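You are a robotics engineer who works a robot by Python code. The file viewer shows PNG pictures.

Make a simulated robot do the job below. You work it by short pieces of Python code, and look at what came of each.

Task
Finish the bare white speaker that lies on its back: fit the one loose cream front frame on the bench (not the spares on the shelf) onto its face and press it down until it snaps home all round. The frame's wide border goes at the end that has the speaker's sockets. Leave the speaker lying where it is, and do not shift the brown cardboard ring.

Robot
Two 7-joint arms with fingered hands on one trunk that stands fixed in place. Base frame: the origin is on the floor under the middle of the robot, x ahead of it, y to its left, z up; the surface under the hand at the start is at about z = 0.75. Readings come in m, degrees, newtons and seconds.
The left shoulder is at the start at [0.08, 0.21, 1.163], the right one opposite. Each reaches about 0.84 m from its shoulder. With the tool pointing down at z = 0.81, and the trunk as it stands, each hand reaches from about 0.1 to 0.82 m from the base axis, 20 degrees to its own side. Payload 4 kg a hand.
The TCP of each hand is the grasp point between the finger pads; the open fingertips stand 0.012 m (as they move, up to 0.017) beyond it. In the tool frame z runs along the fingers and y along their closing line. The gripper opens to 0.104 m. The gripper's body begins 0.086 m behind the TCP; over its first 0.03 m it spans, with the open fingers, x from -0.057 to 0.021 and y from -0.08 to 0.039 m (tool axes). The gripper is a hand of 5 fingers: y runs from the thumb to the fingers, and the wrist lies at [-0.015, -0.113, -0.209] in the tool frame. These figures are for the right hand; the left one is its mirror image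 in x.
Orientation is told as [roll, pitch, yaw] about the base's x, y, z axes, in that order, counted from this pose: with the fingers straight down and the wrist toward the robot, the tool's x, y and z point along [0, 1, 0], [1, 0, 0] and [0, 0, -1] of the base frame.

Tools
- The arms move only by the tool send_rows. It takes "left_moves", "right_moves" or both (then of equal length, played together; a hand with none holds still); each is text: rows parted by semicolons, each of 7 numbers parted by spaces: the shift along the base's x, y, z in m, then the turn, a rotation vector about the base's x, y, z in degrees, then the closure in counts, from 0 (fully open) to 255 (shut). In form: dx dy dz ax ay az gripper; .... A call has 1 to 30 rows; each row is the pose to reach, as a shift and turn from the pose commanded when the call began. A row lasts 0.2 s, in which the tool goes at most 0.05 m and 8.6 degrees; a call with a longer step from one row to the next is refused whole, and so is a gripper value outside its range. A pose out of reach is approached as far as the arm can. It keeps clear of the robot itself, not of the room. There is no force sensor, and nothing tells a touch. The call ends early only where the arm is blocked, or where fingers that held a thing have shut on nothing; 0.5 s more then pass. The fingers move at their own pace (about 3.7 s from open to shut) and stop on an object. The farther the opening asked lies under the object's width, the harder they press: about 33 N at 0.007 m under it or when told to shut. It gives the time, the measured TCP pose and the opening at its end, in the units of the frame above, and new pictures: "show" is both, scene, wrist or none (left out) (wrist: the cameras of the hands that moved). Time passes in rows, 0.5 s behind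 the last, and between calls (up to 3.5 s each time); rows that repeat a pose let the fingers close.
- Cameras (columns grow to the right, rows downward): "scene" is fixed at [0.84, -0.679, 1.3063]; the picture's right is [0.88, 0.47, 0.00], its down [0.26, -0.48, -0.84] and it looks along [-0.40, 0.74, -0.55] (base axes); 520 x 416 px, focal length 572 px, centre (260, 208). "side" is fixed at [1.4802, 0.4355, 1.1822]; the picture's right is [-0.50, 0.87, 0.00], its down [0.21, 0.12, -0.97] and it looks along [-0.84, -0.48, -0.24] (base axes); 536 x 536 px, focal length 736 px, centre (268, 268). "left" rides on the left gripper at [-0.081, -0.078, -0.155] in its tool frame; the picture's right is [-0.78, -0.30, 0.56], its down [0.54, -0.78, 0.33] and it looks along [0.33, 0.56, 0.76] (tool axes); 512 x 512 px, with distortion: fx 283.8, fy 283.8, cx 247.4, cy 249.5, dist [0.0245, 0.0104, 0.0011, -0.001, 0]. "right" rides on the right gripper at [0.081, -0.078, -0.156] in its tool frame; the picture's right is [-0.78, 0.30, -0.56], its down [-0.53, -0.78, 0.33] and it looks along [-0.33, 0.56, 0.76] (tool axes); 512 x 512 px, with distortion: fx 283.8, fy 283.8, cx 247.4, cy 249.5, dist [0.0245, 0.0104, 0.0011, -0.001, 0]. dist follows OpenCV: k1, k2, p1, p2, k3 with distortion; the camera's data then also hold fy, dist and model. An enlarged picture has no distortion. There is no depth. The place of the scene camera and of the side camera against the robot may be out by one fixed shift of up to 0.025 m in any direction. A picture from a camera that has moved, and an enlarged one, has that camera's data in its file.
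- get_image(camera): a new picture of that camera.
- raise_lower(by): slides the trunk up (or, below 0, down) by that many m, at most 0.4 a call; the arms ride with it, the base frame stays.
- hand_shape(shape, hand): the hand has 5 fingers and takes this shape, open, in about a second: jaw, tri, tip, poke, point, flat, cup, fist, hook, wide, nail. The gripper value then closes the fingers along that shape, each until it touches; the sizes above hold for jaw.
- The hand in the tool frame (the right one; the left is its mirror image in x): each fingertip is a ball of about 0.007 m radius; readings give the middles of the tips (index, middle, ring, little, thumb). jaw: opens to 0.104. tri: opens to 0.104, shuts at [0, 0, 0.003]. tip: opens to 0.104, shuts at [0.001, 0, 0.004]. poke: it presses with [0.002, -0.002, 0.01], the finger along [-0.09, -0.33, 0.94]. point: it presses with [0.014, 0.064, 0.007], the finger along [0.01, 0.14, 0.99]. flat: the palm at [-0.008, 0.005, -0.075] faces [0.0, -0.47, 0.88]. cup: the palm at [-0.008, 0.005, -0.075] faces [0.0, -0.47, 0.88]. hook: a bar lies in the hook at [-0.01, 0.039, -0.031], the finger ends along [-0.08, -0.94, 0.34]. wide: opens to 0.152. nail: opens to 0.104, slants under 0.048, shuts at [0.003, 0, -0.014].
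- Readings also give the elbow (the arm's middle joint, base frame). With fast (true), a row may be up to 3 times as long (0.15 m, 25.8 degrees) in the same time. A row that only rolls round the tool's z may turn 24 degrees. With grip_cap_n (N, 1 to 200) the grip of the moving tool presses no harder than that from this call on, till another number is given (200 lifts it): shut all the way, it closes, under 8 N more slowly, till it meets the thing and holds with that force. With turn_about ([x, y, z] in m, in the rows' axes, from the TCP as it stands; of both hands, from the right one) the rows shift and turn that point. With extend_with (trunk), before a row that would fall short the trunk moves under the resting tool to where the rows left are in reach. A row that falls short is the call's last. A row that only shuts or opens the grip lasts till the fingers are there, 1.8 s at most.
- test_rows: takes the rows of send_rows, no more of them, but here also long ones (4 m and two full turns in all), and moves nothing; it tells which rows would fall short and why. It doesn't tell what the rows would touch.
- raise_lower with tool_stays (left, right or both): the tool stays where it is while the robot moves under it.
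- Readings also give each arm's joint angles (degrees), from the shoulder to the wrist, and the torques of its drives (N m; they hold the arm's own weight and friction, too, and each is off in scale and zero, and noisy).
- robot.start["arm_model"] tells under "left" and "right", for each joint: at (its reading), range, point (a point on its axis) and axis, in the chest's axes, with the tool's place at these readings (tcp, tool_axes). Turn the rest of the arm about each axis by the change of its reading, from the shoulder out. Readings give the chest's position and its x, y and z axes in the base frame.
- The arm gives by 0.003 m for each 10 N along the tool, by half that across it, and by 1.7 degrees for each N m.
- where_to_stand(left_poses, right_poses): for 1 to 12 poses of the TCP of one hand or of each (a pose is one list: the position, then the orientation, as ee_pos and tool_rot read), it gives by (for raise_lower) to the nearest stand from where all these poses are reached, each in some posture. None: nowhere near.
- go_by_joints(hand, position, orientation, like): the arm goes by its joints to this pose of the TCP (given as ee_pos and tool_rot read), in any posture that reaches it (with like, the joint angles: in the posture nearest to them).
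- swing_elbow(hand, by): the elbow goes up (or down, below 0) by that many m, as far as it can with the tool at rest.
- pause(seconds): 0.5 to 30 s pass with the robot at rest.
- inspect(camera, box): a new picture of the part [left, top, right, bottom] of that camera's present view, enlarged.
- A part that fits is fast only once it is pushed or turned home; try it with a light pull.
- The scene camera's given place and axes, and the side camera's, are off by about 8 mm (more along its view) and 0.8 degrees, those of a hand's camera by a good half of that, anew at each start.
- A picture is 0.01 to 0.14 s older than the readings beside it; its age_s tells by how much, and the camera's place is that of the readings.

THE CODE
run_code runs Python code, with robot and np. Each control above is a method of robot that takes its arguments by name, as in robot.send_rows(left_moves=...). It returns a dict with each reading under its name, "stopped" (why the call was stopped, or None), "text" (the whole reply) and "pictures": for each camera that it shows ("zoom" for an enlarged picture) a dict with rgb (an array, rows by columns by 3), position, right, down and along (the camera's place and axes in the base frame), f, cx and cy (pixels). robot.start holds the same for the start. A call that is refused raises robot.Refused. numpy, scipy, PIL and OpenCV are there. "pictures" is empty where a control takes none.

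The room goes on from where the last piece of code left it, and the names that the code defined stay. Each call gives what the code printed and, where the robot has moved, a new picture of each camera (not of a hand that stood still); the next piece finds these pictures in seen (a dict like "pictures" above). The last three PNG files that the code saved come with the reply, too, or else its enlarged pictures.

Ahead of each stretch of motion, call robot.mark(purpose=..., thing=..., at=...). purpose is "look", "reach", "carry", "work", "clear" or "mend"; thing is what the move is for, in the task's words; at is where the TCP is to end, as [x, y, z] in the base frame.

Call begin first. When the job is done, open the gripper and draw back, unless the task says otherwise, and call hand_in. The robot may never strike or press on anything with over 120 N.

Request:
begin()

```text
The code runs in /workdir/runs/start0.
time_s: 0.0
left_ee_pos: [0.4887, 0.1184, 0.9795]
left_tool_rot: [0.0, 0.1, -0.1]
left_finger_gap: 0.1039
left_shape: jaw
left_fingertips: [[-0.0057, 0.0582, 0.003], [0.0114, 0.0598, 0.0036], [0.0283, 0.0601, 0.0002], [0.043, 0.0572, -0.0195], [0.0005, -0.0591, 0.0022]]
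left_joint angles: [-9.4, 39.5, -6.0, 111.7, -5.9, -114.9, 11.1]
left_joint torques: [0.17, 14.41, -0.29, 4.87, -0.15, 1.18, 0.11]
left_elbow: [0.253, 0.1836, 0.9205]
right_ee_pos: [0.4906, -0.3635, 1.0052]
right_tool_rot: [0.0, 0.0, -0.1]
right_finger_gap: 0.1037
right_shape: jaw
right_fingertips: [[0.006, 0.0579, 0.0029], [-0.0112, 0.0589, 0.0042], [-0.0274, 0.0597, 0.0003], [-0.0422, 0.0572, -0.0195], [0.0001, -0.0592, 0.002]]
right_joint angles: [30.4, 47.3, -1.0, 102.9, 20.0, -115.4, -15.2]
right_joint torques: [1.15, 14.62, 0.09, 2.82, 0.38, 0.74, -0.06]
right_elbow: [0.2595, -0.3125, 0.9416]
trunk travel left (down, up): [-0.538, 0.302]
chest position: [0.003, -0.001, 1.163]
chest axes: [[1.0, 0.0, -0.0026], [0.0, 1.0, 0.0007], [0.0026, -0.0007, 1.0]]
at 0 s; pictures: scene, right, left, side
```

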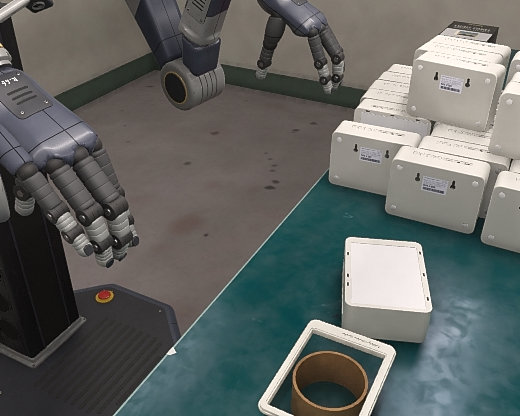

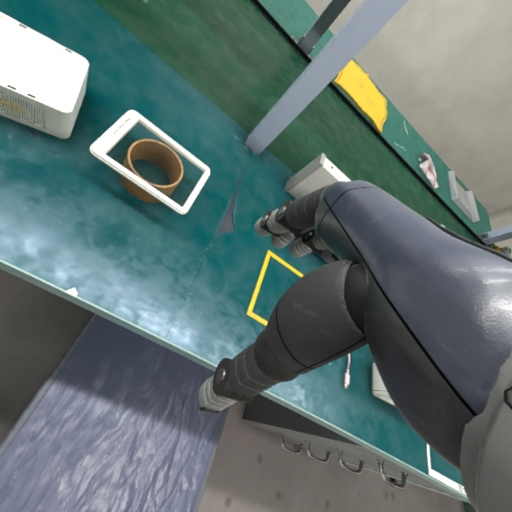

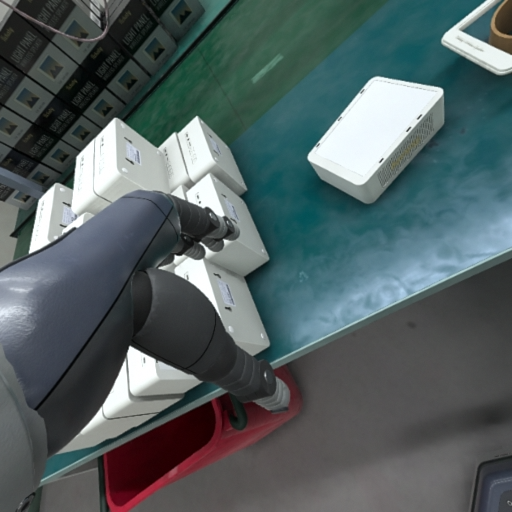

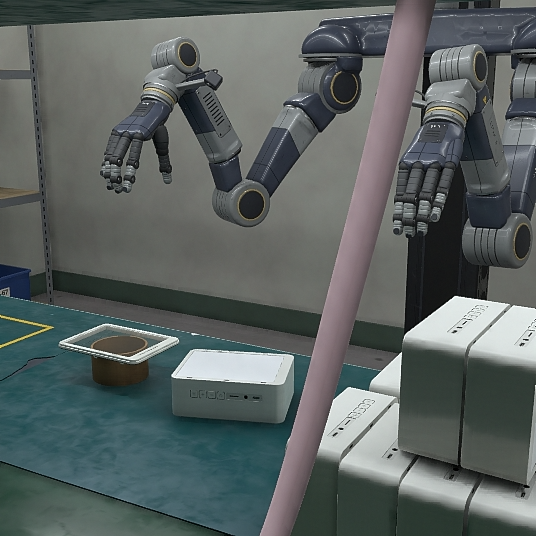

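```python
from PIL import Image
import cv2
print(robot.start.keys())
for k,p in robot.start['pictures'].items():
    print(k,{a:b for a,b in p.items() if a!='rgb'})
def save(p,name): Image.fromarray(p['rgb']).save(name)
Z={}
def insp(cam,box,name):
    r=robot.inspect(camera=cam,box=box); p=r['pictures']['zoom']; Z[name]=p; save(p,name+'.png'); print(name,p['rgb'].shape,{a:b for a,b in p.items() if a!='rgb'}); return p
insp('scene',[325,225,450,350],'sc_spk')
insp('scene',[250,290,410,416],'sc_fr')
insp('side',[160,320,310,440],'sd_spk')
```

```text
dict_keys(['stopped', 'text', 'time_s', 'left_ee_pos', 'left_tool_rot', 'left_finger_gap', 'left_shape', 'left_fingertips', 'left_joint angles', 'left_joint torques', 'left_elbow', 'right_ee_pos', 'right_tool_rot', 'right_finger_gap', 'right_shape', 'right_fingertips', 'right_joint angles', 'right_joint torques', 'right_elbow', 'trunk travel left (down, up)', 'chest position', 'chest axes', 'pictures', 'arm_model'])
scene {'position': array([ 0.84  , -0.679 ,  1.3063]), 'right': array([0.8813, 0.4726, 0.    ]), 'down': array([ 0.2589, -0.4827, -0.8367]), 'along': array([-0.3954,  0.7373, -0.5477]), 'f': 571.5, 'cx': 260.0, 'cy': 208.0, 'age_s': 0.12}
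right {'position': array([ 0.4138, -0.2814,  1.1576]), 'right': array([ 0.2954, -0.7774,  0.5553]), 'down': array([-0.7776, -0.5334, -0.333 ]), 'along': array([ 0.5551, -0.3334, -0.762 ]), 'f': 283.8, 'cx': 247.4, 'cy': 249.5, 'fy': 283.8, 'dist': array([ 0.0245,  0.0104,  0.0011, -0.001 ,  0.    ]), 'model': 'radial', 'age_s': 0.12}
left {'position': array([0.4127, 0.0376, 1.135 ]), 'right': array([-0.2969, -0.7758, -0.5568]), 'down': array([-0.777 ,  0.5352, -0.3314]), 'along': array([ 0.5551,  0.3342, -0.7617]), 'f': 283.8, 'cx': 247.4, 'cy': 249.5, 'fy': 283.8, 'dist': array([ 0.0245,  0.0104,  0.0011, -0.001 ,  0.    ]), 'model': 'radial', 'age_s': 0.111}
side {'position': array([1.4802, 0.4355, 1.1822]), 'right': array([-0.4959,  0.8684,  0.    ]), 'down': array([ 0.2113,  0.1206, -0.97  ]), 'along': array([-0.8423, -0.481 , -0.2433]), 'f': 736.3, 'cx': 268.0, 'cy': 268.0, 'age_s': 0.121}
sc_spk (416, 520, 3) {'position': array([ 0.84  , -0.679 ,  1.3063]), 'right': array([0.8813, 0.4726, 0.    ]), 'down': array([ 0.2589, -0.4827, -0.8367]), 'along': array([-0.3954,  0.7373, -0.5477]), 'f': 1901.9, 'cx': -164.3, 'cy': -56.6, 'age_s': 0.12}
sc_fr (416, 520, 3) {'position': array([ 0.84  , -0.679 ,  1.3063]), 'right': array([0.8813, 0.4726, 0.    ]), 'down': array([ 0.2589, -0.4827, -0.8367]), 'along': array([-0.3954,  0.7373, -0.5477]), 'f': 1857.3, 'cx': 32.5, 'cy': -260.0, 'age_s': 0.12}
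sd_spk (536, 536, 3) {'position': array([1.4802, 0.4355, 1.1822]), 'right': array([-0.4959,  0.8684,  0.    ]), 'down': array([ 0.2113,  0.1206, -0.97  ]), 'along': array([-0.8423, -0.481 , -0.2433]), 'f': 2631.1, 'cx': 385.9, 'cy': -132.2, 'age_s': 0.121}
at 0 s; pictures: sc_spk.png, sc_fr.png, sd_spk.png
```

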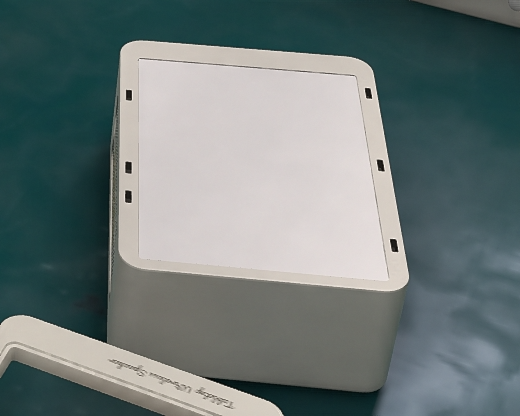

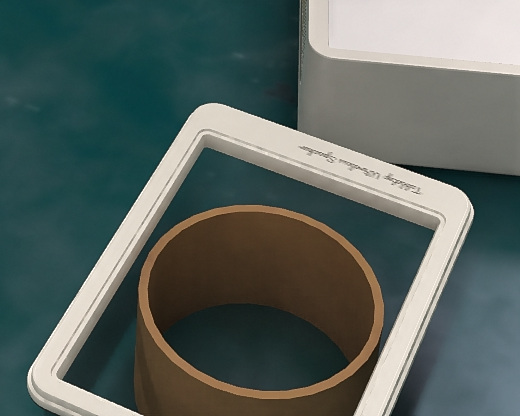

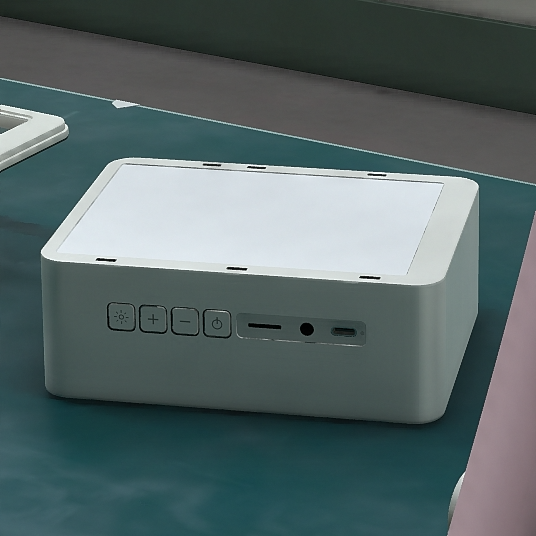

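```python
insp('side',[50,300,190,400],'sd_fr')
insp('right',[80,95,220,225],'r_fr')
insp('left',[295,65,455,215],'l_spk')
```

```text
sd_fr (536, 536, 3) {'position': array([1.4802, 0.4355, 1.1822]), 'right': array([-0.4959,  0.8684,  0.    ]), 'down': array([ 0.2113,  0.1206, -0.97  ]), 'along': array([-0.8423, -0.481 , -0.2433]), 'f': 2819.1, 'cx': 834.6, 'cy': -45.9, 'age_s': 0.121}
r_fr (512, 512, 3) {'position': array([ 0.4138, -0.2814,  1.1576]), 'right': array([ 0.2954, -0.7774,  0.5553]), 'down': array([-0.7776, -0.5334, -0.333 ]), 'along': array([ 0.5551, -0.3334, -0.762 ]), 'f': 1050.0, 'cx': 612.2, 'cy': 584.8, 'age_s': 0.12}
l_spk (512, 512, 3) {'position': array([0.4127, 0.0376, 1.135 ]), 'right': array([-0.2969, -0.7758, -0.5568]), 'down': array([-0.777 ,  0.5352, -0.3314]), 'along': array([ 0.5551,  0.3342, -0.7617]), 'f': 921.8, 'cx': -153.3, 'cy': 608.0, 'age_s': 0.111}
at 0 s; pictures: sd_fr.png, r_fr.png, l_spk.png
```

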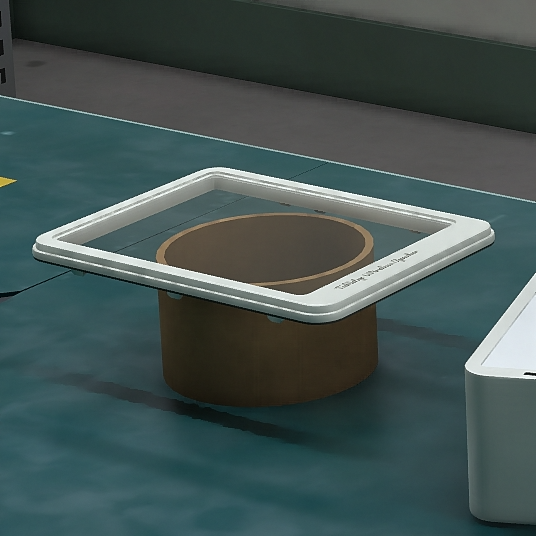

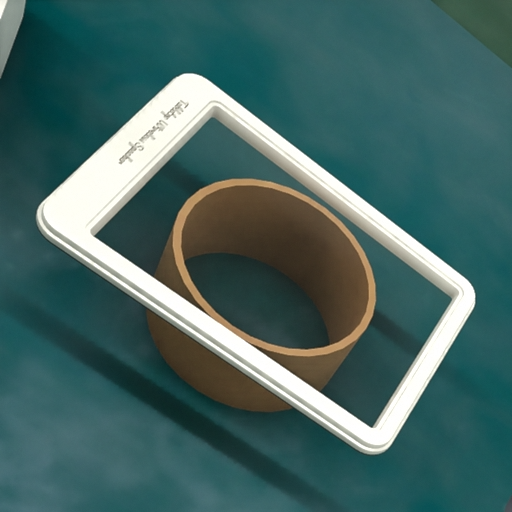

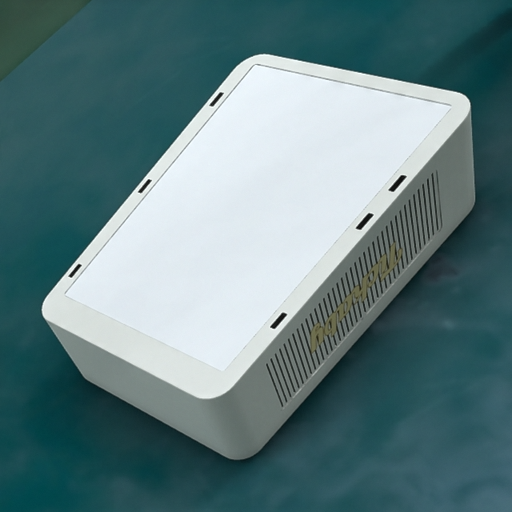

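```python
np.set_printoptions(precision=4,suppress=True,linewidth=150)
def ray(p,u,v):
    if 'dist' in p and p.get('model'):
        K=np.array([[p['f'],0,p['cx']],[0,p.get('fy',p['f']),p['cy']],[0,0,1]])
        x,y=cv2.undistortPoints(np.array([[[u,v]]],float),K,np.array(p['dist']))[0,0]
    else: x,y=(u-p['cx'])/p['f'],(v-p['cy'])/p['f']
    d=x*np.array(p['right'])+y*np.array(p['down'])+np.array(p['along'])
    return np.array(p['position']),d/np.linalg.norm(d)
def tri(obs):
    A=np.zeros((3,3));b=np.zeros(3);R=[ray(*o) for o in obs]
    for o,d in R:
        M=np.eye(3)-np.outer(d,d);A+=M;b+=M@o
    X=np.linalg.solve(A,b)
    return X,[round(float(np.linalg.norm(np.cross(X-o,d))),4) for o,d in R]
def onz(p,u,v,z):
    o,d=ray(p,u,v);return o+d*(z-o[2])/d[2]
# speaker slots
S={'n1':[(128.5,95),(377,174),(278,320.5)],'n2':[(128,167.5),(256,167),(365,221)],'n3':[(128,196.5),(211.5,164.5),(397,183)],
   'f1':[(368,93),(369.5,277.5),(74.5,270.5)],'f2':[(380.5,165),(236.5,268.5),(144.5,186)],'f3':[(394,245.5),(106,260),(216.5,99)],
   'cn+':[(139,58.5),(444,183),(223,371)],'cf+':[(356,75),(407,275),(65,294)],'cn-':[(139.5,259.5),(121,164.5),(451,104.5)],'cf-':[(388.5,280),(56,252),(254,64)]}
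for k,v in S.items():
    print(k,*tri([(Z['sc_spk'],*v[0]),(Z['sd_spk'],*v[1]),(Z['l_spk'],*v[2])]), tri([(Z['sc_spk'],*v[0]),(Z['sd_spk'],*v[1])]))
F={'n+':[(206,135),(456,223),(91,234)],'f+':[(441,213),(301,294),(215,104)],'n-':[(55,377),(213,175),(373,428)]}
for k,v in F.items():
    print(k,*tri([(Z['sc_fr'],*v[0]),(Z['sd_fr'],*v[1]),(Z['r_fr'],*v[2])]), tri([(Z['sc_fr'],*v[0]),(Z['sd_fr'],*v[1])]))
insp('right',[0,10,130,140],'r_spk')
insp('left',[427,0,512,85],'l_fr')
insp('side',[55,310,145,400],'sd_fr2')
print(robot.start['arm_model'])
```

```text
n1 [ 0.6449 -0.0416  0.8097] [0.0086, 0.0087, 0.0099] (array([ 0.643 , -0.0505,  0.8115]), [0.0054, 0.0054])
n2 [ 0.6618 -0.0868  0.8089] [0.0082, 0.0094, 0.0101] (array([ 0.6599, -0.096 ,  0.8116]), [0.0054, 0.0054])
n3 [ 0.6683 -0.1035  0.8086] [0.0082, 0.0097, 0.0103] (array([ 0.6663, -0.1128,  0.8117]), [0.0054, 0.0054])
f1 [0.7338 0.0065 0.8099] [0.0076, 0.0082, 0.0087] (array([ 0.7328, -0.0018,  0.8117]), [0.005, 0.005])
f2 [ 0.7509 -0.0382  0.8092] [0.0074, 0.009, 0.009] (array([ 0.7498, -0.047 ,  0.812 ]), [0.0052, 0.0052])
f3 [ 0.768  -0.0831  0.8085] [0.0074, 0.0096, 0.0093] (array([ 0.7667, -0.0922,  0.812 ]), [0.0053, 0.0053])
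cn+ [ 0.6395 -0.015   0.8099] [0.0085, 0.0081, 0.0095] (array([ 0.6377, -0.0234,  0.8112]), [0.0053, 0.0053])
cf+ [0.7255 0.0163 0.8101] [0.0075, 0.0078, 0.008] (array([0.7247, 0.0088, 0.8117]), [0.0053, 0.0053])
cn- [ 0.6852 -0.1353  0.8077] [0.0082, 0.01, 0.0104] (array([ 0.683 , -0.1448,  0.8113]), [0.0054, 0.0054])
cf- [ 0.7711 -0.1031  0.8083] [0.0074, 0.0099, 0.0094] (array([ 0.7697, -0.1123,  0.8121]), [0.0054, 0.0054])
n+ [ 0.6603 -0.2027  0.812 ] [0.0102, 0.0053, 0.0073] (array([ 0.6581, -0.2085,  0.8107]), [0.0067, 0.0067])
f+ [ 0.7493 -0.2022  0.8129] [0.0081, 0.0047, 0.0068] (array([ 0.7482, -0.2084,  0.813 ]), [0.0049, 0.0049])
n- [ 0.6618 -0.3228  0.8106] [0.0109, 0.0063, 0.0099] (array([ 0.659 , -0.3311,  0.811 ]), [0.006, 0.006])
r_spk (512, 512, 3) {'position': array([ 0.4138, -0.2814,  1.1576]), 'right': array([ 0.2954, -0.7774,  0.5553]), 'down': array([-0.7776, -0.5334, -0.333 ]), 'along': array([ 0.5551, -0.3334, -0.762 ]), 'f': 1145.8, 'cx': 970.9, 'cy': 942.5, 'age_s': 0.12}
l_fr (512, 512, 3) {'position': array([0.4127, 0.0376, 1.135 ]), 'right': array([-0.2969, -0.7758, -0.5568]), 'down': array([-0.777 ,  0.5352, -0.3314]), 'along': array([ 0.5551,  0.3342, -0.7617]), 'f': 1767.3, 'cx': -1079.5, 'cy': 1501.1, 'age_s': 0.111}
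sd_fr2 (536, 536, 3) {'position': array([1.4802, 0.4355, 1.1822]), 'right': array([-0.4959,  0.8684,  0.    ]), 'down': array([ 0.2113,  0.1206, -0.97  ]), 'along': array([-0.8423, -0.481 , -0.2433]), 'f': 4385.2, 'cx': 1268.5, 'cy': -250.1, 'age_s': 0.121}
{'left': {'at': [-9.42, 39.46, -6.0, 111.7, -5.9, -114.9, 11.07], 'range': [[-107.0, 107.0], [-66.0, 124.0], [-147.0, 147.0], [2.0, 147.0], [-164.0, 164.0], [-115.0, 115.0], [-172.0, 172.0]], 'point': [[0.0768, 0.2109, 0.0701], [0.077, 0.2109, 0.0001], [0.1336, 0.2014, -0.0692], [0.2509, 0.184, -0.2437], [0.2773, 0.171, -0.1501], [0.3699, 0.1356, 0.0282], [0.4122, 0.1356, -0.0276]], 'axis': [[-0.0026, 0.0007, 1.0], [-0.1637, -0.9865, 0.0003], [-0.6289, 0.1046, 0.7704], [-0.2423, -0.9679, -0.0663], [-0.4539, 0.1735, -0.874], [-0.1529, -0.9815, -0.1154], [-0.6052, 0.0007, 0.7961]], 'slides': [False, False, False, False, False, False, False], 'tcp': [0.4842, 0.1204, -0.1806], 'tool_axes': [[0.0, 1.0, -0.0008], [1.0, 0.0, 0.0042], [0.0042, -0.0008, -1.0]]}, 'right': {'at': [30.39, 47.3, -0.99, 102.92, 20.0, -115.39, -15.19], 'range': [[-107.0, 107.0], [-66.0, 124.0], [-147.0, 147.0], [2.0, 147.0], [-164.0, 164.0], [-115.0, 115.0], [-172.0, 172.0]], 'point': [[0.0768, -0.2091, 0.0705], [0.077, -0.2091, 0.0005], [0.1342, -0.2426, -0.0604], [0.2558, -0.3143, -0.2172], [0.2825, -0.3282, -0.1238], [0.3712, -0.3764, 0.0535], [0.4135, -0.3764, -0.0023]], 'axis': [[0.0026, -0.0007, -1.0], [-0.5059, -0.8626, -0.0007], [0.6357, -0.3723, -0.6763], [-0.4958, -0.8684, 0.0121], [0.4347, -0.2361, 0.8691], [-0.2087, -0.9652, -0.1578], [0.6051, -0.0007, -0.7962]], 'slides': [False, False, False, False, False, False, False], 'tcp': [0.4855, -0.3616, -0.1553], 'tool_axes': [[0.0001, 1.0, -0.0008], [1.0, -0.0001, 0.0041], [0.0041, -0.0008, -1.0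]]}}
at 0 s; pictures: r_spk.png, l_fr.png, sd_fr2.png
```

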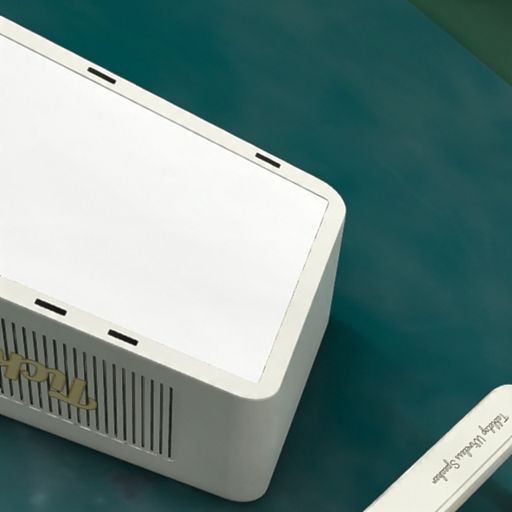

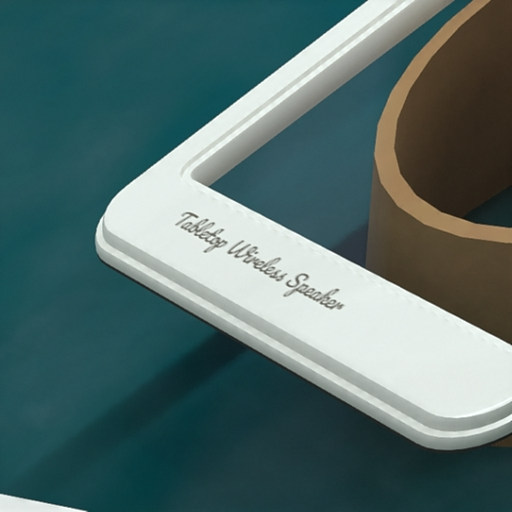

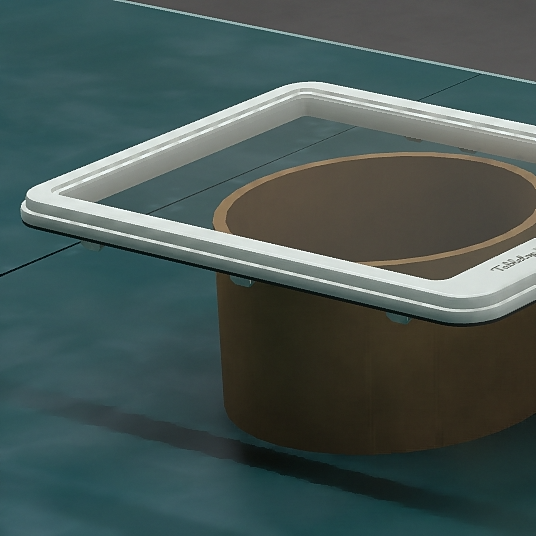

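```python
SZ={'scene':(520,416),'side':(536,536),'left':(512,512),'right':(512,512)}
F0={'scene':571.5,'side':736.3,'left':283.8,'right':283.8}
def mosaic(cam,box,zoom=6):
    W,H=SZ[cam]; tw,th=W/zoom,H/zoom
    l,t,r,b=box; l=max(l,0);t=max(t,0);r=min(r,W);b=min(b,H)
    nx=max(1,int(np.ceil((r-l-tw)/(tw*0.9)))+1); ny=max(1,int(np.ceil((b-t-th)/(th*0.9)))+1)
    xs=np.linspace(l,r-tw,nx) if nx>1 else [min(max((l+r-tw)/2,0),W-tw)]
    ys=np.linspace(t,b-th,ny) if ny>1 else [min(max((t+b-th)/2,0),H-th)]
    T=[robot.inspect(camera=cam,box=[int(x),int(y),min(W,int(x+tw)+1),min(H,int(y+th)+1)])['pictures']['zoom'] for y in ys for x in xs]
    f=F0[cam]*zoom
    x0=min(-p['cx']/p['f'] for p in T);x1=max((W-p['cx'])/p['f'] for p in T)
    y0=min(-p['cy']/p['f'] for p in T);y1=max((H-p['cy'])/p['f'] for p in T)
    w,h=int((x1-x0)*f),int((y1-y0)*f);cx,cy=-x0*f,-y0*f
    acc=np.zeros((h,w,3));ws=np.zeros((h,w))
    wt=np.minimum.outer(np.minimum(np.arange(H),np.arange(H)[::-1]),np.minimum(np.arange(W),np.arange(W)[::-1])).astype(np.float32)
    for p in T:
        s=f/p['f']
        M=np.array([[s,0,cx-(p['cx']-0.5)*s],[0,s,cy-(p['cy']-0.5)*s]])
        ww=cv2.warpAffine(wt,M,(w,h))
        acc+=cv2.warpAffine(p['rgb'].astype(np.float32),M,(w,h),flags=cv2.INTER_CUBIC,borderMode=cv2.BORDER_REPLICATE)*ww[...,None];ws+=ww
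    q={k:np.array(T[0][k]) for k in('position','right','down','along')}
    q.update(f=f,cx=cx,cy=cy,cam=cam,rgb=np.clip(acc/np.maximum(ws,1e-6)[...,None],0,255).astype(np.uint8))
    return q
M0={}
M0['scene']=mosaic('scene',[250,228,445,416])
M0['side']=mosaic('side',[50,315,305,430])
M0['right']=mosaic('right',[0,10,220,225])
M0['left']=mosaic('left',[300,0,512,210])
for k,p in M0.items(): print(k,p['rgb'].shape); save(p,'m0_'+k+'.png')
```

```text
scene (1129, 1177, 3)
side (698, 1538, 3)
right (1279, 1304, 3)
left (1244, 1244, 3)
at 0 s; pictures: m0_side.png, m0_right.png, m0_left.png
```

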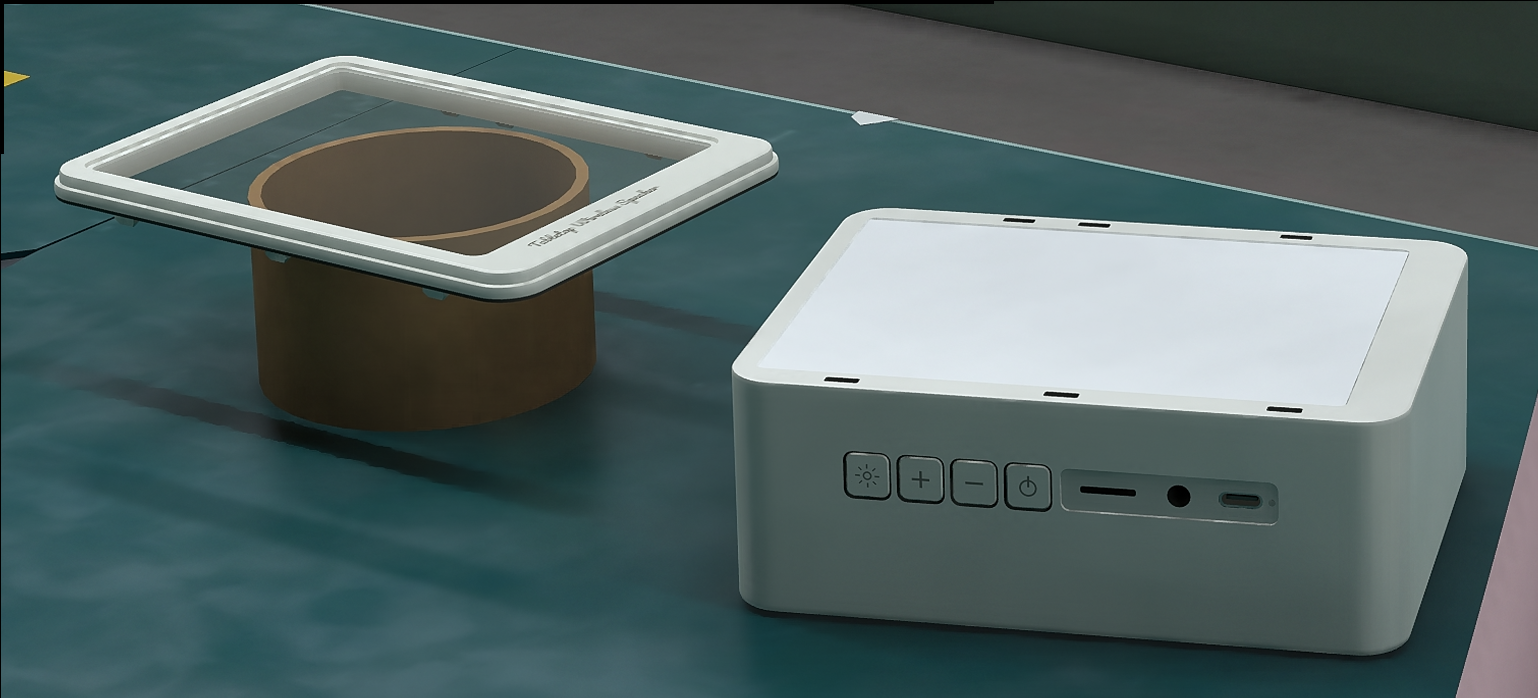

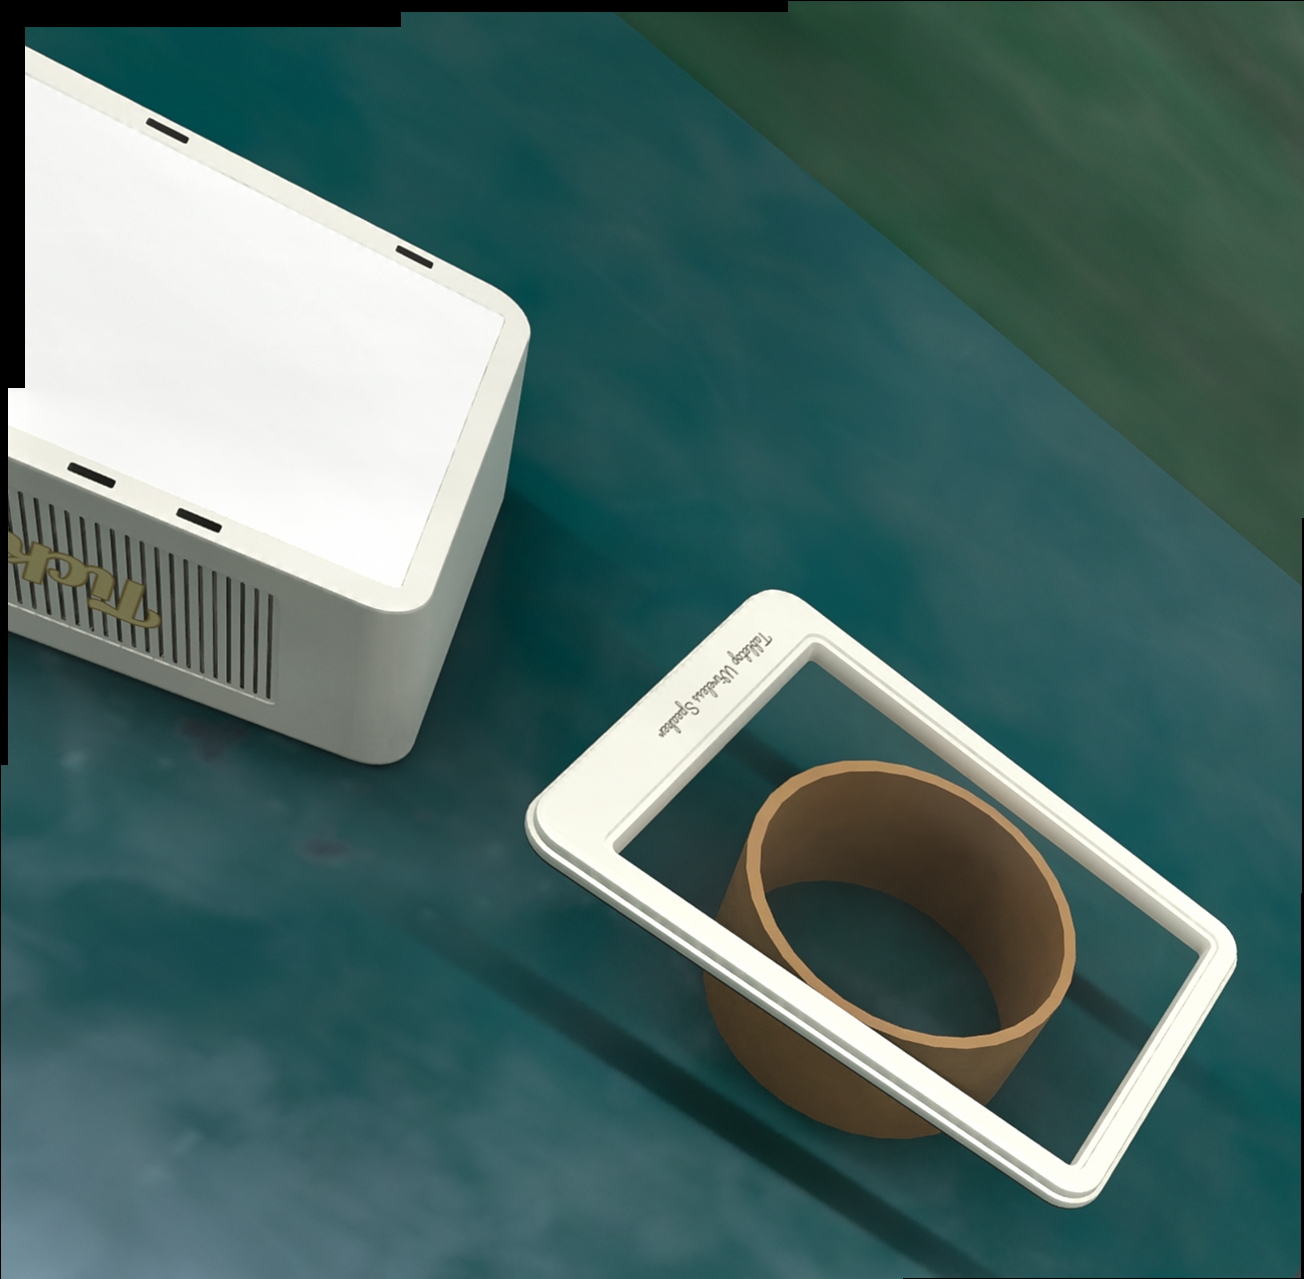

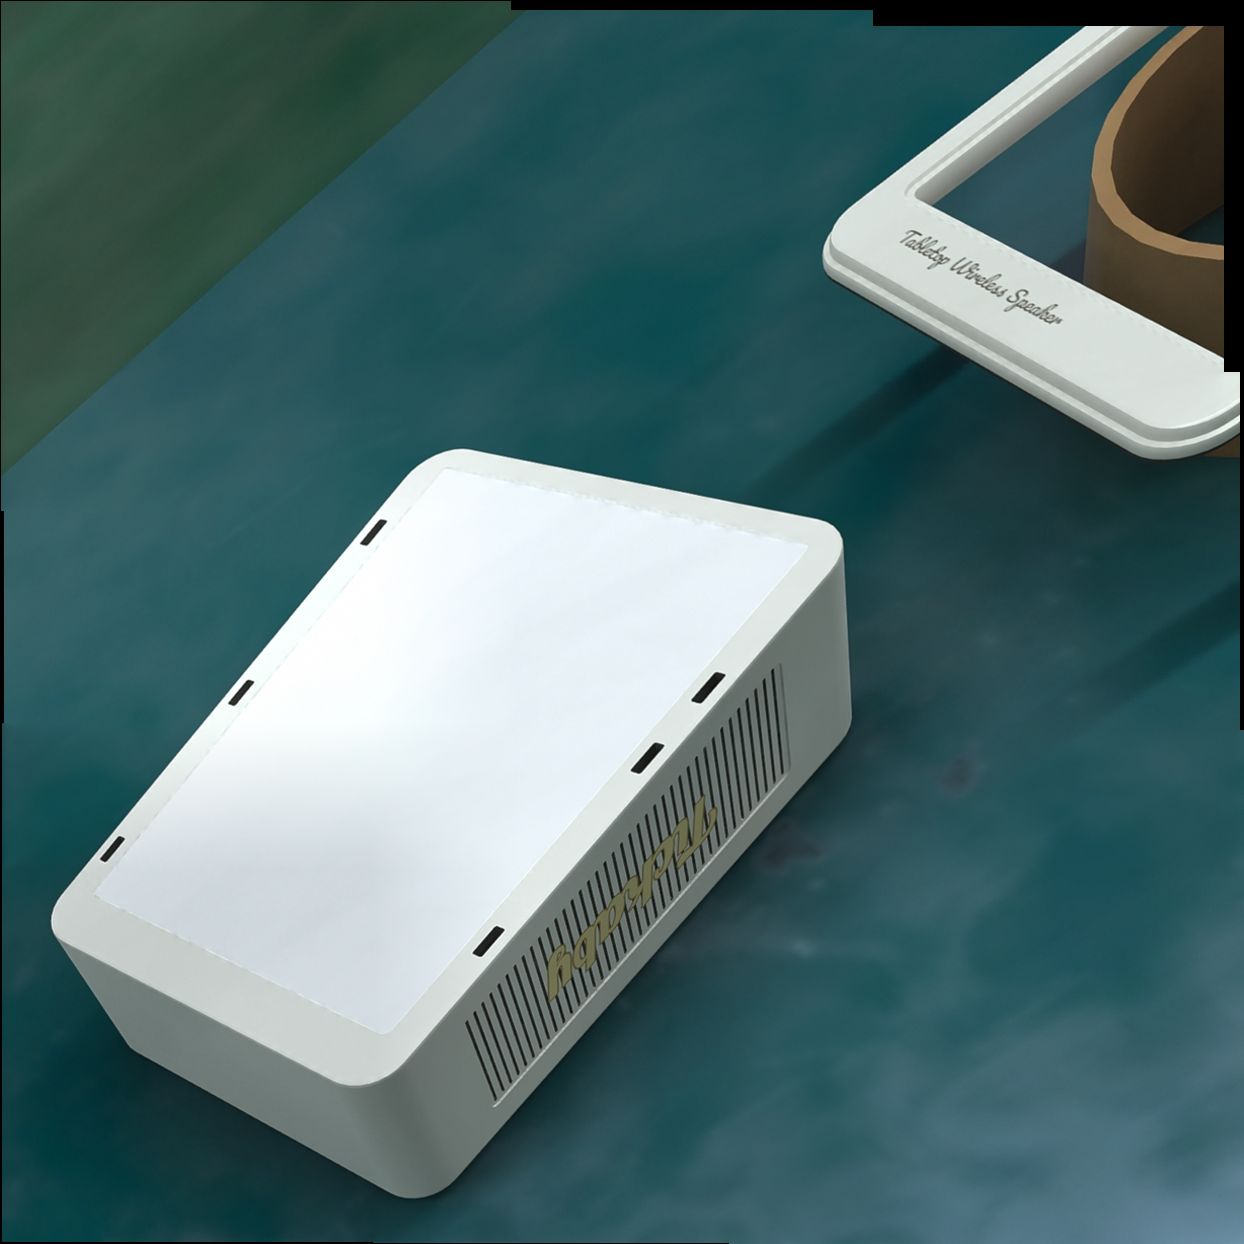

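View /workdir/runs/start0/m0_scene.png

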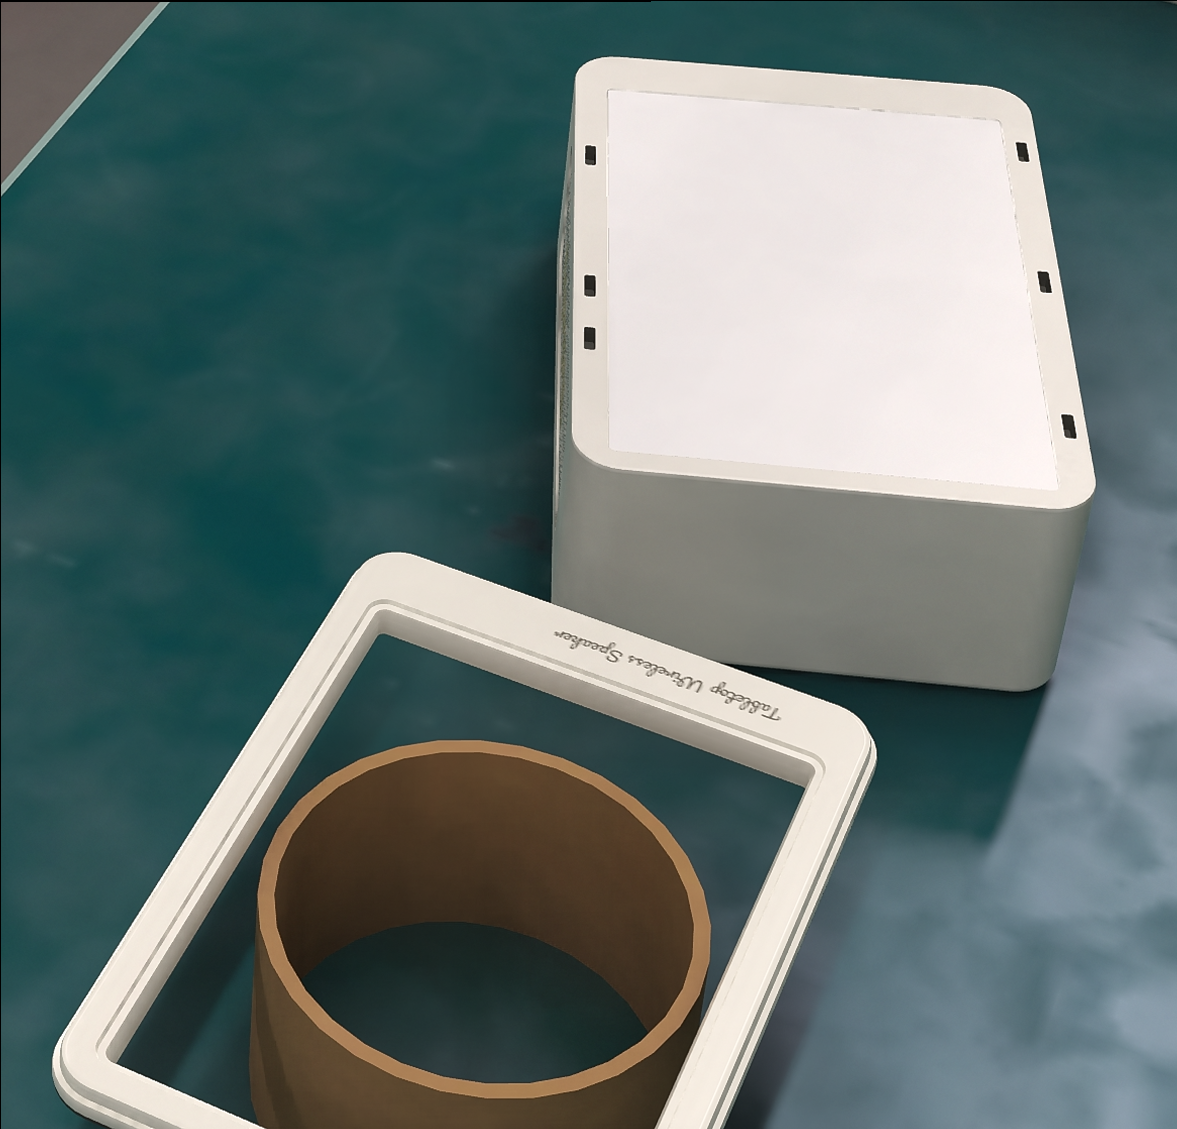

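```python
from PIL import ImageDraw
def crop(p,box,s,name=None,grid=20,gain=1):
    im=Image.fromarray(np.clip(p['rgb']*float(gain),0,255).astype(np.uint8)).crop(box).resize((int((box[2]-box[0])*s),int((box[3]-box[1])*s)),Image.BICUBIC)
    d=ImageDraw.Draw(im)
    if grid:
        for x in range((box[0]//grid+1)*grid,box[2],grid):
            d.line([((x-box[0])*s,0),((x-box[0])*s,8)],fill='red');d.text(((x-box[0])*s+2,8),str(x),fill='red')
        for y in range((box[1]//grid+1)*grid,box[3],grid):
            d.line([(0,(y-box[1])*s),(8,(y-box[1])*s)],fill='red');d.text((10,(y-box[1])*s-4),str(y),fill='red')
    if name: im.save(name)
    return im
crop(M0['side'],(380,200,620,330),5,'c1.png')
crop(M0['side'],(40,40,400,240),4,'c2.png')
crop(M0['scene'],(700,660,900,860),5,'c3.png')
```

```text
at 0 s; pictures: c1.png, c2.png, c3.png
```

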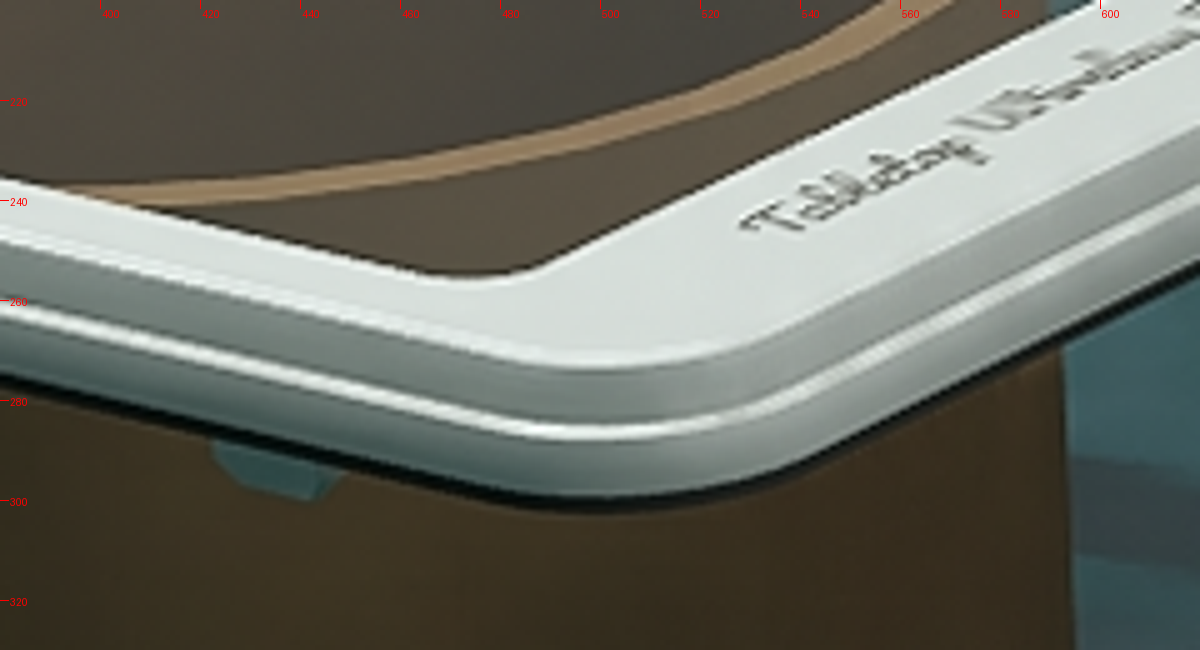

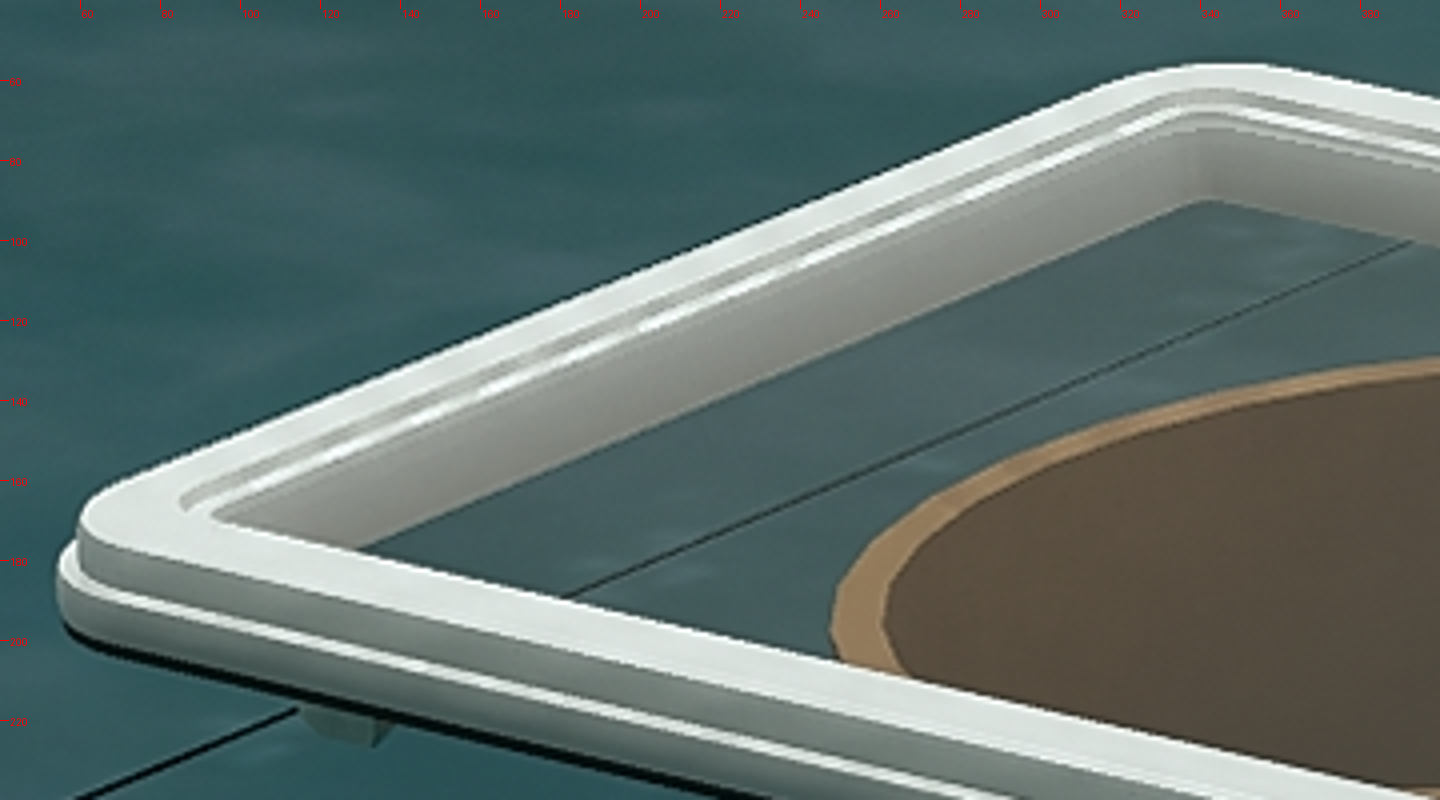

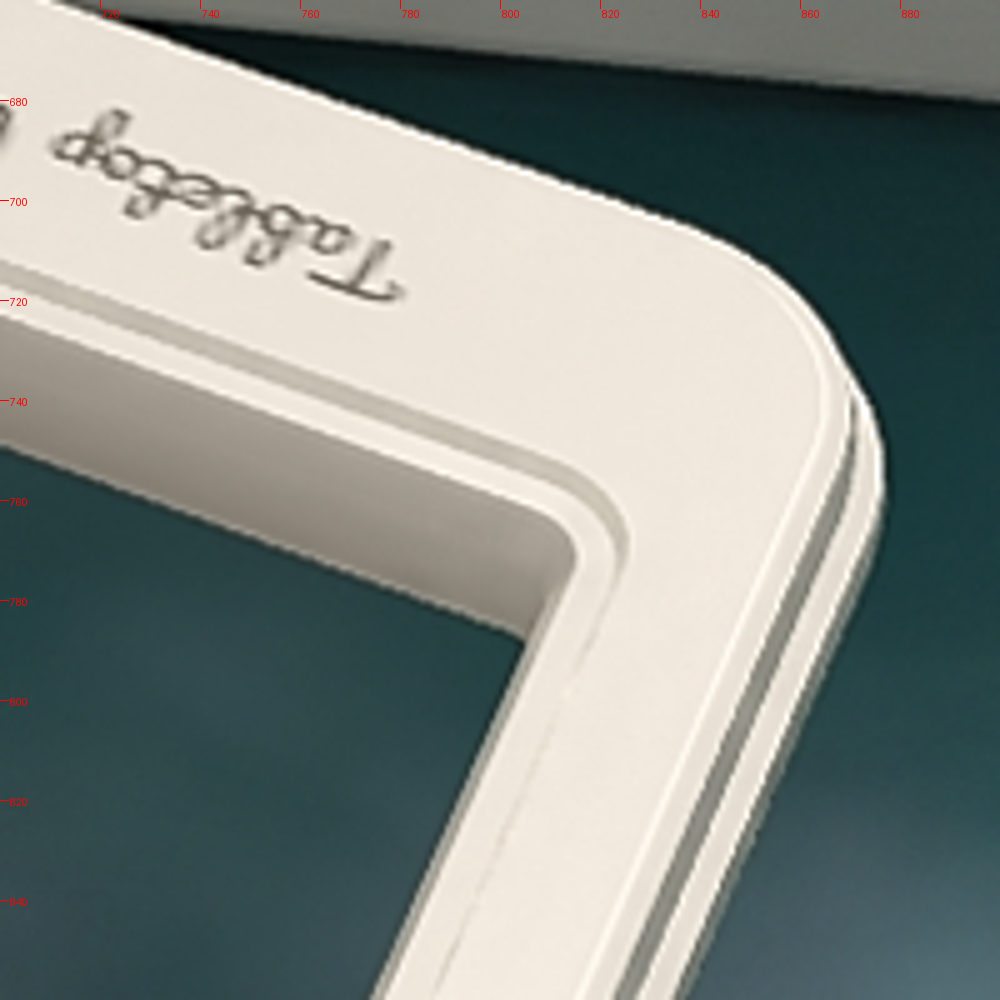

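```python
from scipy.spatial.transform import Rotation as Rot
from scipy.optimize import least_squares
from scipy import ndimage as ndi
def camRT(p,P):
    R=np.stack([p['right'],p['down'],p['along']],1); U,_,Vt=np.linalg.svd(R); R=U@Vt
    c=P['c_'+p['cam']]; t=np.array(p['position'])+R@c[:3]
    if p['cam'] in('scene','side'): t=t+P['shift']
    R2=R@Rot.from_rotvec(c[3:]).as_matrix()
    if p.get('j') in P:
        j=P[p['j']]; t=t+j[:3]; R2=Rot.from_rotvec(j[3:]).as_matrix()@R2
    return R2,t
def proj(p,P,X,RT=None):
    R,t=RT or camRT(p,P); Y=(np.atleast_2d(X)-t)@R
    return np.stack([p['cx']+p['f']*Y[:,0]/Y[:,2],p['cy']+p['f']*Y[:,1]/Y[:,2]],1)
def place(pose,L):
    return np.atleast_2d(L)@Rot.from_euler('ZYX',pose[3:6]).as_matrix().T+pose[:3]
def blob(p,u,v,r=30):
    g=p['rgb'].astype(float)[...,0]; u,v=int(u),int(v)
    x0,y0=max(u-r,0),max(v-r,0); w=g[y0:v+r,x0:u+r]
    lab,n=ndi.label(w<(np.percentile(w,85)+g[v,u])/2+8); l=lab[v-y0,u-x0]
    yy,xx=np.nonzero(lab==l); return np.array([xx.mean()+x0,yy.mean()+y0])
SL=['n1','n2','n3','f1','f2','f3']
def slot(P,k):
    i=SL.index(k); return np.array([(-1 if k[0]=='n' else 1)*P['su'][0],P['sv'][i],0])
P={'shift':np.zeros(3),**{'c_'+c:np.zeros(6) for c in SZ},
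   'spk':np.array([.703,-.055,.81,.357,0,0]),'su':np.array([.05]),'sv':np.array([.035,-.013,-.031,.048,0,-.048]),'sd':np.array([.055,.078,.058]),
   'fr0':np.array([.705,-.258,.812,0,0,0]),'pt':np.array([.034,.062,-.009,.067])}
SIG={'shift':np.ones(3)*.012,'c_scene':np.array([.005,.005,.008,.008,.008,.008]),'c_side':np.array([.005,.005,.008,.008,.008,.008]),
     'c_left':np.array([.003,.003,.004,.005,.005,.005]),'c_right':np.array([.003,.003,.004,.005,.005,.005]),
     'spk':np.array([1,1,1,1,.0005,.0005]),'fr0':np.array([1,1,1,1,.002,.002])}
# frame dims: a,b (outer), inset, h1 (step), h2 (white bottom), window ai,b+,b- (wall), hb (wall bottom), rebate width, depth
P['fd']=np.array([.055,.078,.0015,.004,.0075,.044,.056,.066,.008,.0015,.0012]); SIG['fd']=np.array([1,1,.0007,.0007,.001,1,1,1,.001,.0005,.0004])
PRI={k:v.copy() for k,v in P.items()}
slots0={'scene':{'n1':(590,155),'n2':(590,285),'n3':(590,338),'f1':(1022,152),'f2':(1044,282),'f3':(1068,426)},
'side':{'n1':(1296,237),'n2':(1094,225),'n3':(1019,220),'f1':(1284,409),'f2':(1061,395),'f3':(842,380)},
'right':{'n2':(91,475),'n3':(199,520),'f2':(167,130),'f3':(414,257)},
'left':{'n1':(488,941),'n2':(647,758),'n3':(708,687),'f1':(112,849),'f2':(241,692),'f3':(373,532)}}
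OBS=[]  # (picture, kind, fn(P)->3D, measurement, sigma)
def add_slots(p,d,key='spk'):
    return [(p,'pt',(lambda P,k=k:place(P[key],slot(P,k))),blob(p,*uv,r=60),0.7) for k,uv in d.items()]
for c,d in slots0.items(): OBS+=add_slots(M0[c],d)
def win(P,su,sv,key='fr0'):
    d=P['fd']; return place(P[key],[su*d[5],d[6] if sv>0 else -d[7],-d[8]])
ROUGH=[(M0['scene'],'pt',lambda P:win(P,-1,1),(383,632),3),(M0['side'],'pt',lambda P:win(P,-1,-1),(341,89),3),(M0['right'],'pt',lambda P:win(P,1,1),(812,658),3),
 (M0['scene'],'pt',lambda P:win(P,1,1),(806,788),3),(M0['right'],'pt',lambda P:win(P,1,-1),(1201,953),3)]
for c,a,b in [('scene',(780,718),(555,633)),('side',(528,245),(659,187)),('right',(771,643),(659,733)),('left',(905,231),(1061,321))]:
    ROUGH+=[(M0[c],'pt',lambda P:place(P['fr0'],[*P['pt'][:2],0]),a,4),(M0[c],'pt',lambda P:place(P['fr0'],[*P['pt'][2:],0]),b,4)]
def resid(P,obs):
    out=[];C={}
    for p,kind,fn,m,s in obs:
        if id(p) not in C: C[id(p)]=camRT(p,P)
        q=proj(p,P,fn(P),C[id(p)])
        if kind=='pt': out.append((q[0]-m)/s)
        else:
            d=q[1]-q[0]; n=np.array([-d[1],d[0]])/np.linalg.norm(d); out.append((np.array(m)-q[0])@n/s)
    return out
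def solve(P,obs,keys):
    idx=np.cumsum([0]+[len(P[k]) for k in keys])
    def un(x):
        Q=dict(P); Q.update({k:x[idx[i]:idx[i+1]] for i,k in enumerate(keys)}); return Q
    def f(x):
        Q=un(x); r=np.concatenate(resid(Q,obs)); r=np.sign(r)*np.sqrt(2*4*(np.sqrt(1+r*r/4)-1)+1e-18)
        return np.concatenate([r]+[(Q[k]-PRI.get(k,P[k]))/SIG.get(k,1.) for k in keys])
    s=least_squares(f,np.concatenate([P[k] for k in keys]),x_scale=1e-3,method='lm')
    cov=np.linalg.pinv(s.jac.T@s.jac); sd=np.sqrt(np.diag(cov))
    return un(s.x),{k:sd[idx[i]:idx[i+1]] for i,k in enumerate(keys)},s.cost
P,SD,c=solve(P,OBS+ROUGH,list(P))
print(c)
for k in P: print(k,P[k],SD[k])
print([np.round(r,1) for r in resid(P,OBS+ROUGH)])
```

```text
11.17252531695139
shift [ 0.0042  0.0111 -0.0081] [0.0059 0.0049 0.0047]
c_scene [-0.001  -0.0037  0.0103  0.0061  0.0103  0.0049] [0.0044 0.004  0.0056 0.0029 0.0041 0.0022]
c_side [-0.0041  0.0028 -0.0046 -0.0002  0.0023  0.0006] [0.0042 0.0041 0.0067 0.0018 0.0031 0.0021]
c_left [-0.0014 -0.0004 -0.0019  0.0047  0.0005 -0.0083] [0.0024 0.0024 0.0028 0.0031 0.0035 0.003 ]
c_right [ 0.0002  0.0014  0.002   0.0057 -0.0038 -0.0032] [0.0025 0.0023 0.0028 0.0029 0.0035 0.003 ]
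spk [ 0.7146 -0.0576  0.8065  0.348   0.      0.0001] [0.1289 0.3553 0.0035 0.0036 0.0005 0.0005]
su [0.0502] [0.0003]
sv [ 0.0429 -0.0051 -0.0231  0.0579  0.0098 -0.0382] [0.3779 0.3779 0.3779 0.3779 0.3779 0.3779]
sd [0.055 0.078 0.058] [1. 1. 1.]
fr0 [ 0.7113 -0.2513  0.807  -0.0026  0.     -0.0004] [0.0034 0.4472 0.0035 0.0063 0.002  0.0019]
pt [ 0.0346  0.0663 -0.0115  0.0678] [0.0007 0.4472 0.0007 0.4472]
fd [0.055  0.078  0.0015 0.004  0.0075 0.0436 0.0584 0.0608 0.0069 0.0015 0.0012] [1.     1.     0.0007 0.0007 0.001  0.0005 0.4472 0.4472 0.0006 0.0005 0.0004]
[array([0.4, 0.2]), array([-0.2, -0. ]), array([-0. , -0.1]), array([ 0.2, -0.1]), array([ 0. , -0.1]), array([-0.3,  0. ]), array([-0. , -0.1]), array([ 0.2, -0.1]), array([ 0.4, -0. ]), array([-0.2,  0.1]), array([-0.3,  0. ]), array([0. , 0.1]), array([0.1, 0.1]), array([0.4, 0.1]), array([-0.2, -0.3]), array([-0.2, -0. ]), array([0.3, 0.5]), array([-0.1, -0.1]), array([-0.3, -0.1]), array([0.1, 0.3]), array([ 0.2, -0. ]), array([-0.2, -0.5]), array([-0.2,  0. ]), array([-0.2,  0.1]), array([-0.2,  0.3]), array([0.5, 0.1]), array([-0.5,  0.4]), array([-0.3,  0. ]), array([-0.3, -0.4]), array([0., 0.]), array([-0.5, -0.2]), array([-0. , -1.5]), array([0.2, 0.6]), array([ 0.4, -0.3]), array([-0.6,  0.1])]
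at 0 s; pictures: none, as the robot has not moved
```

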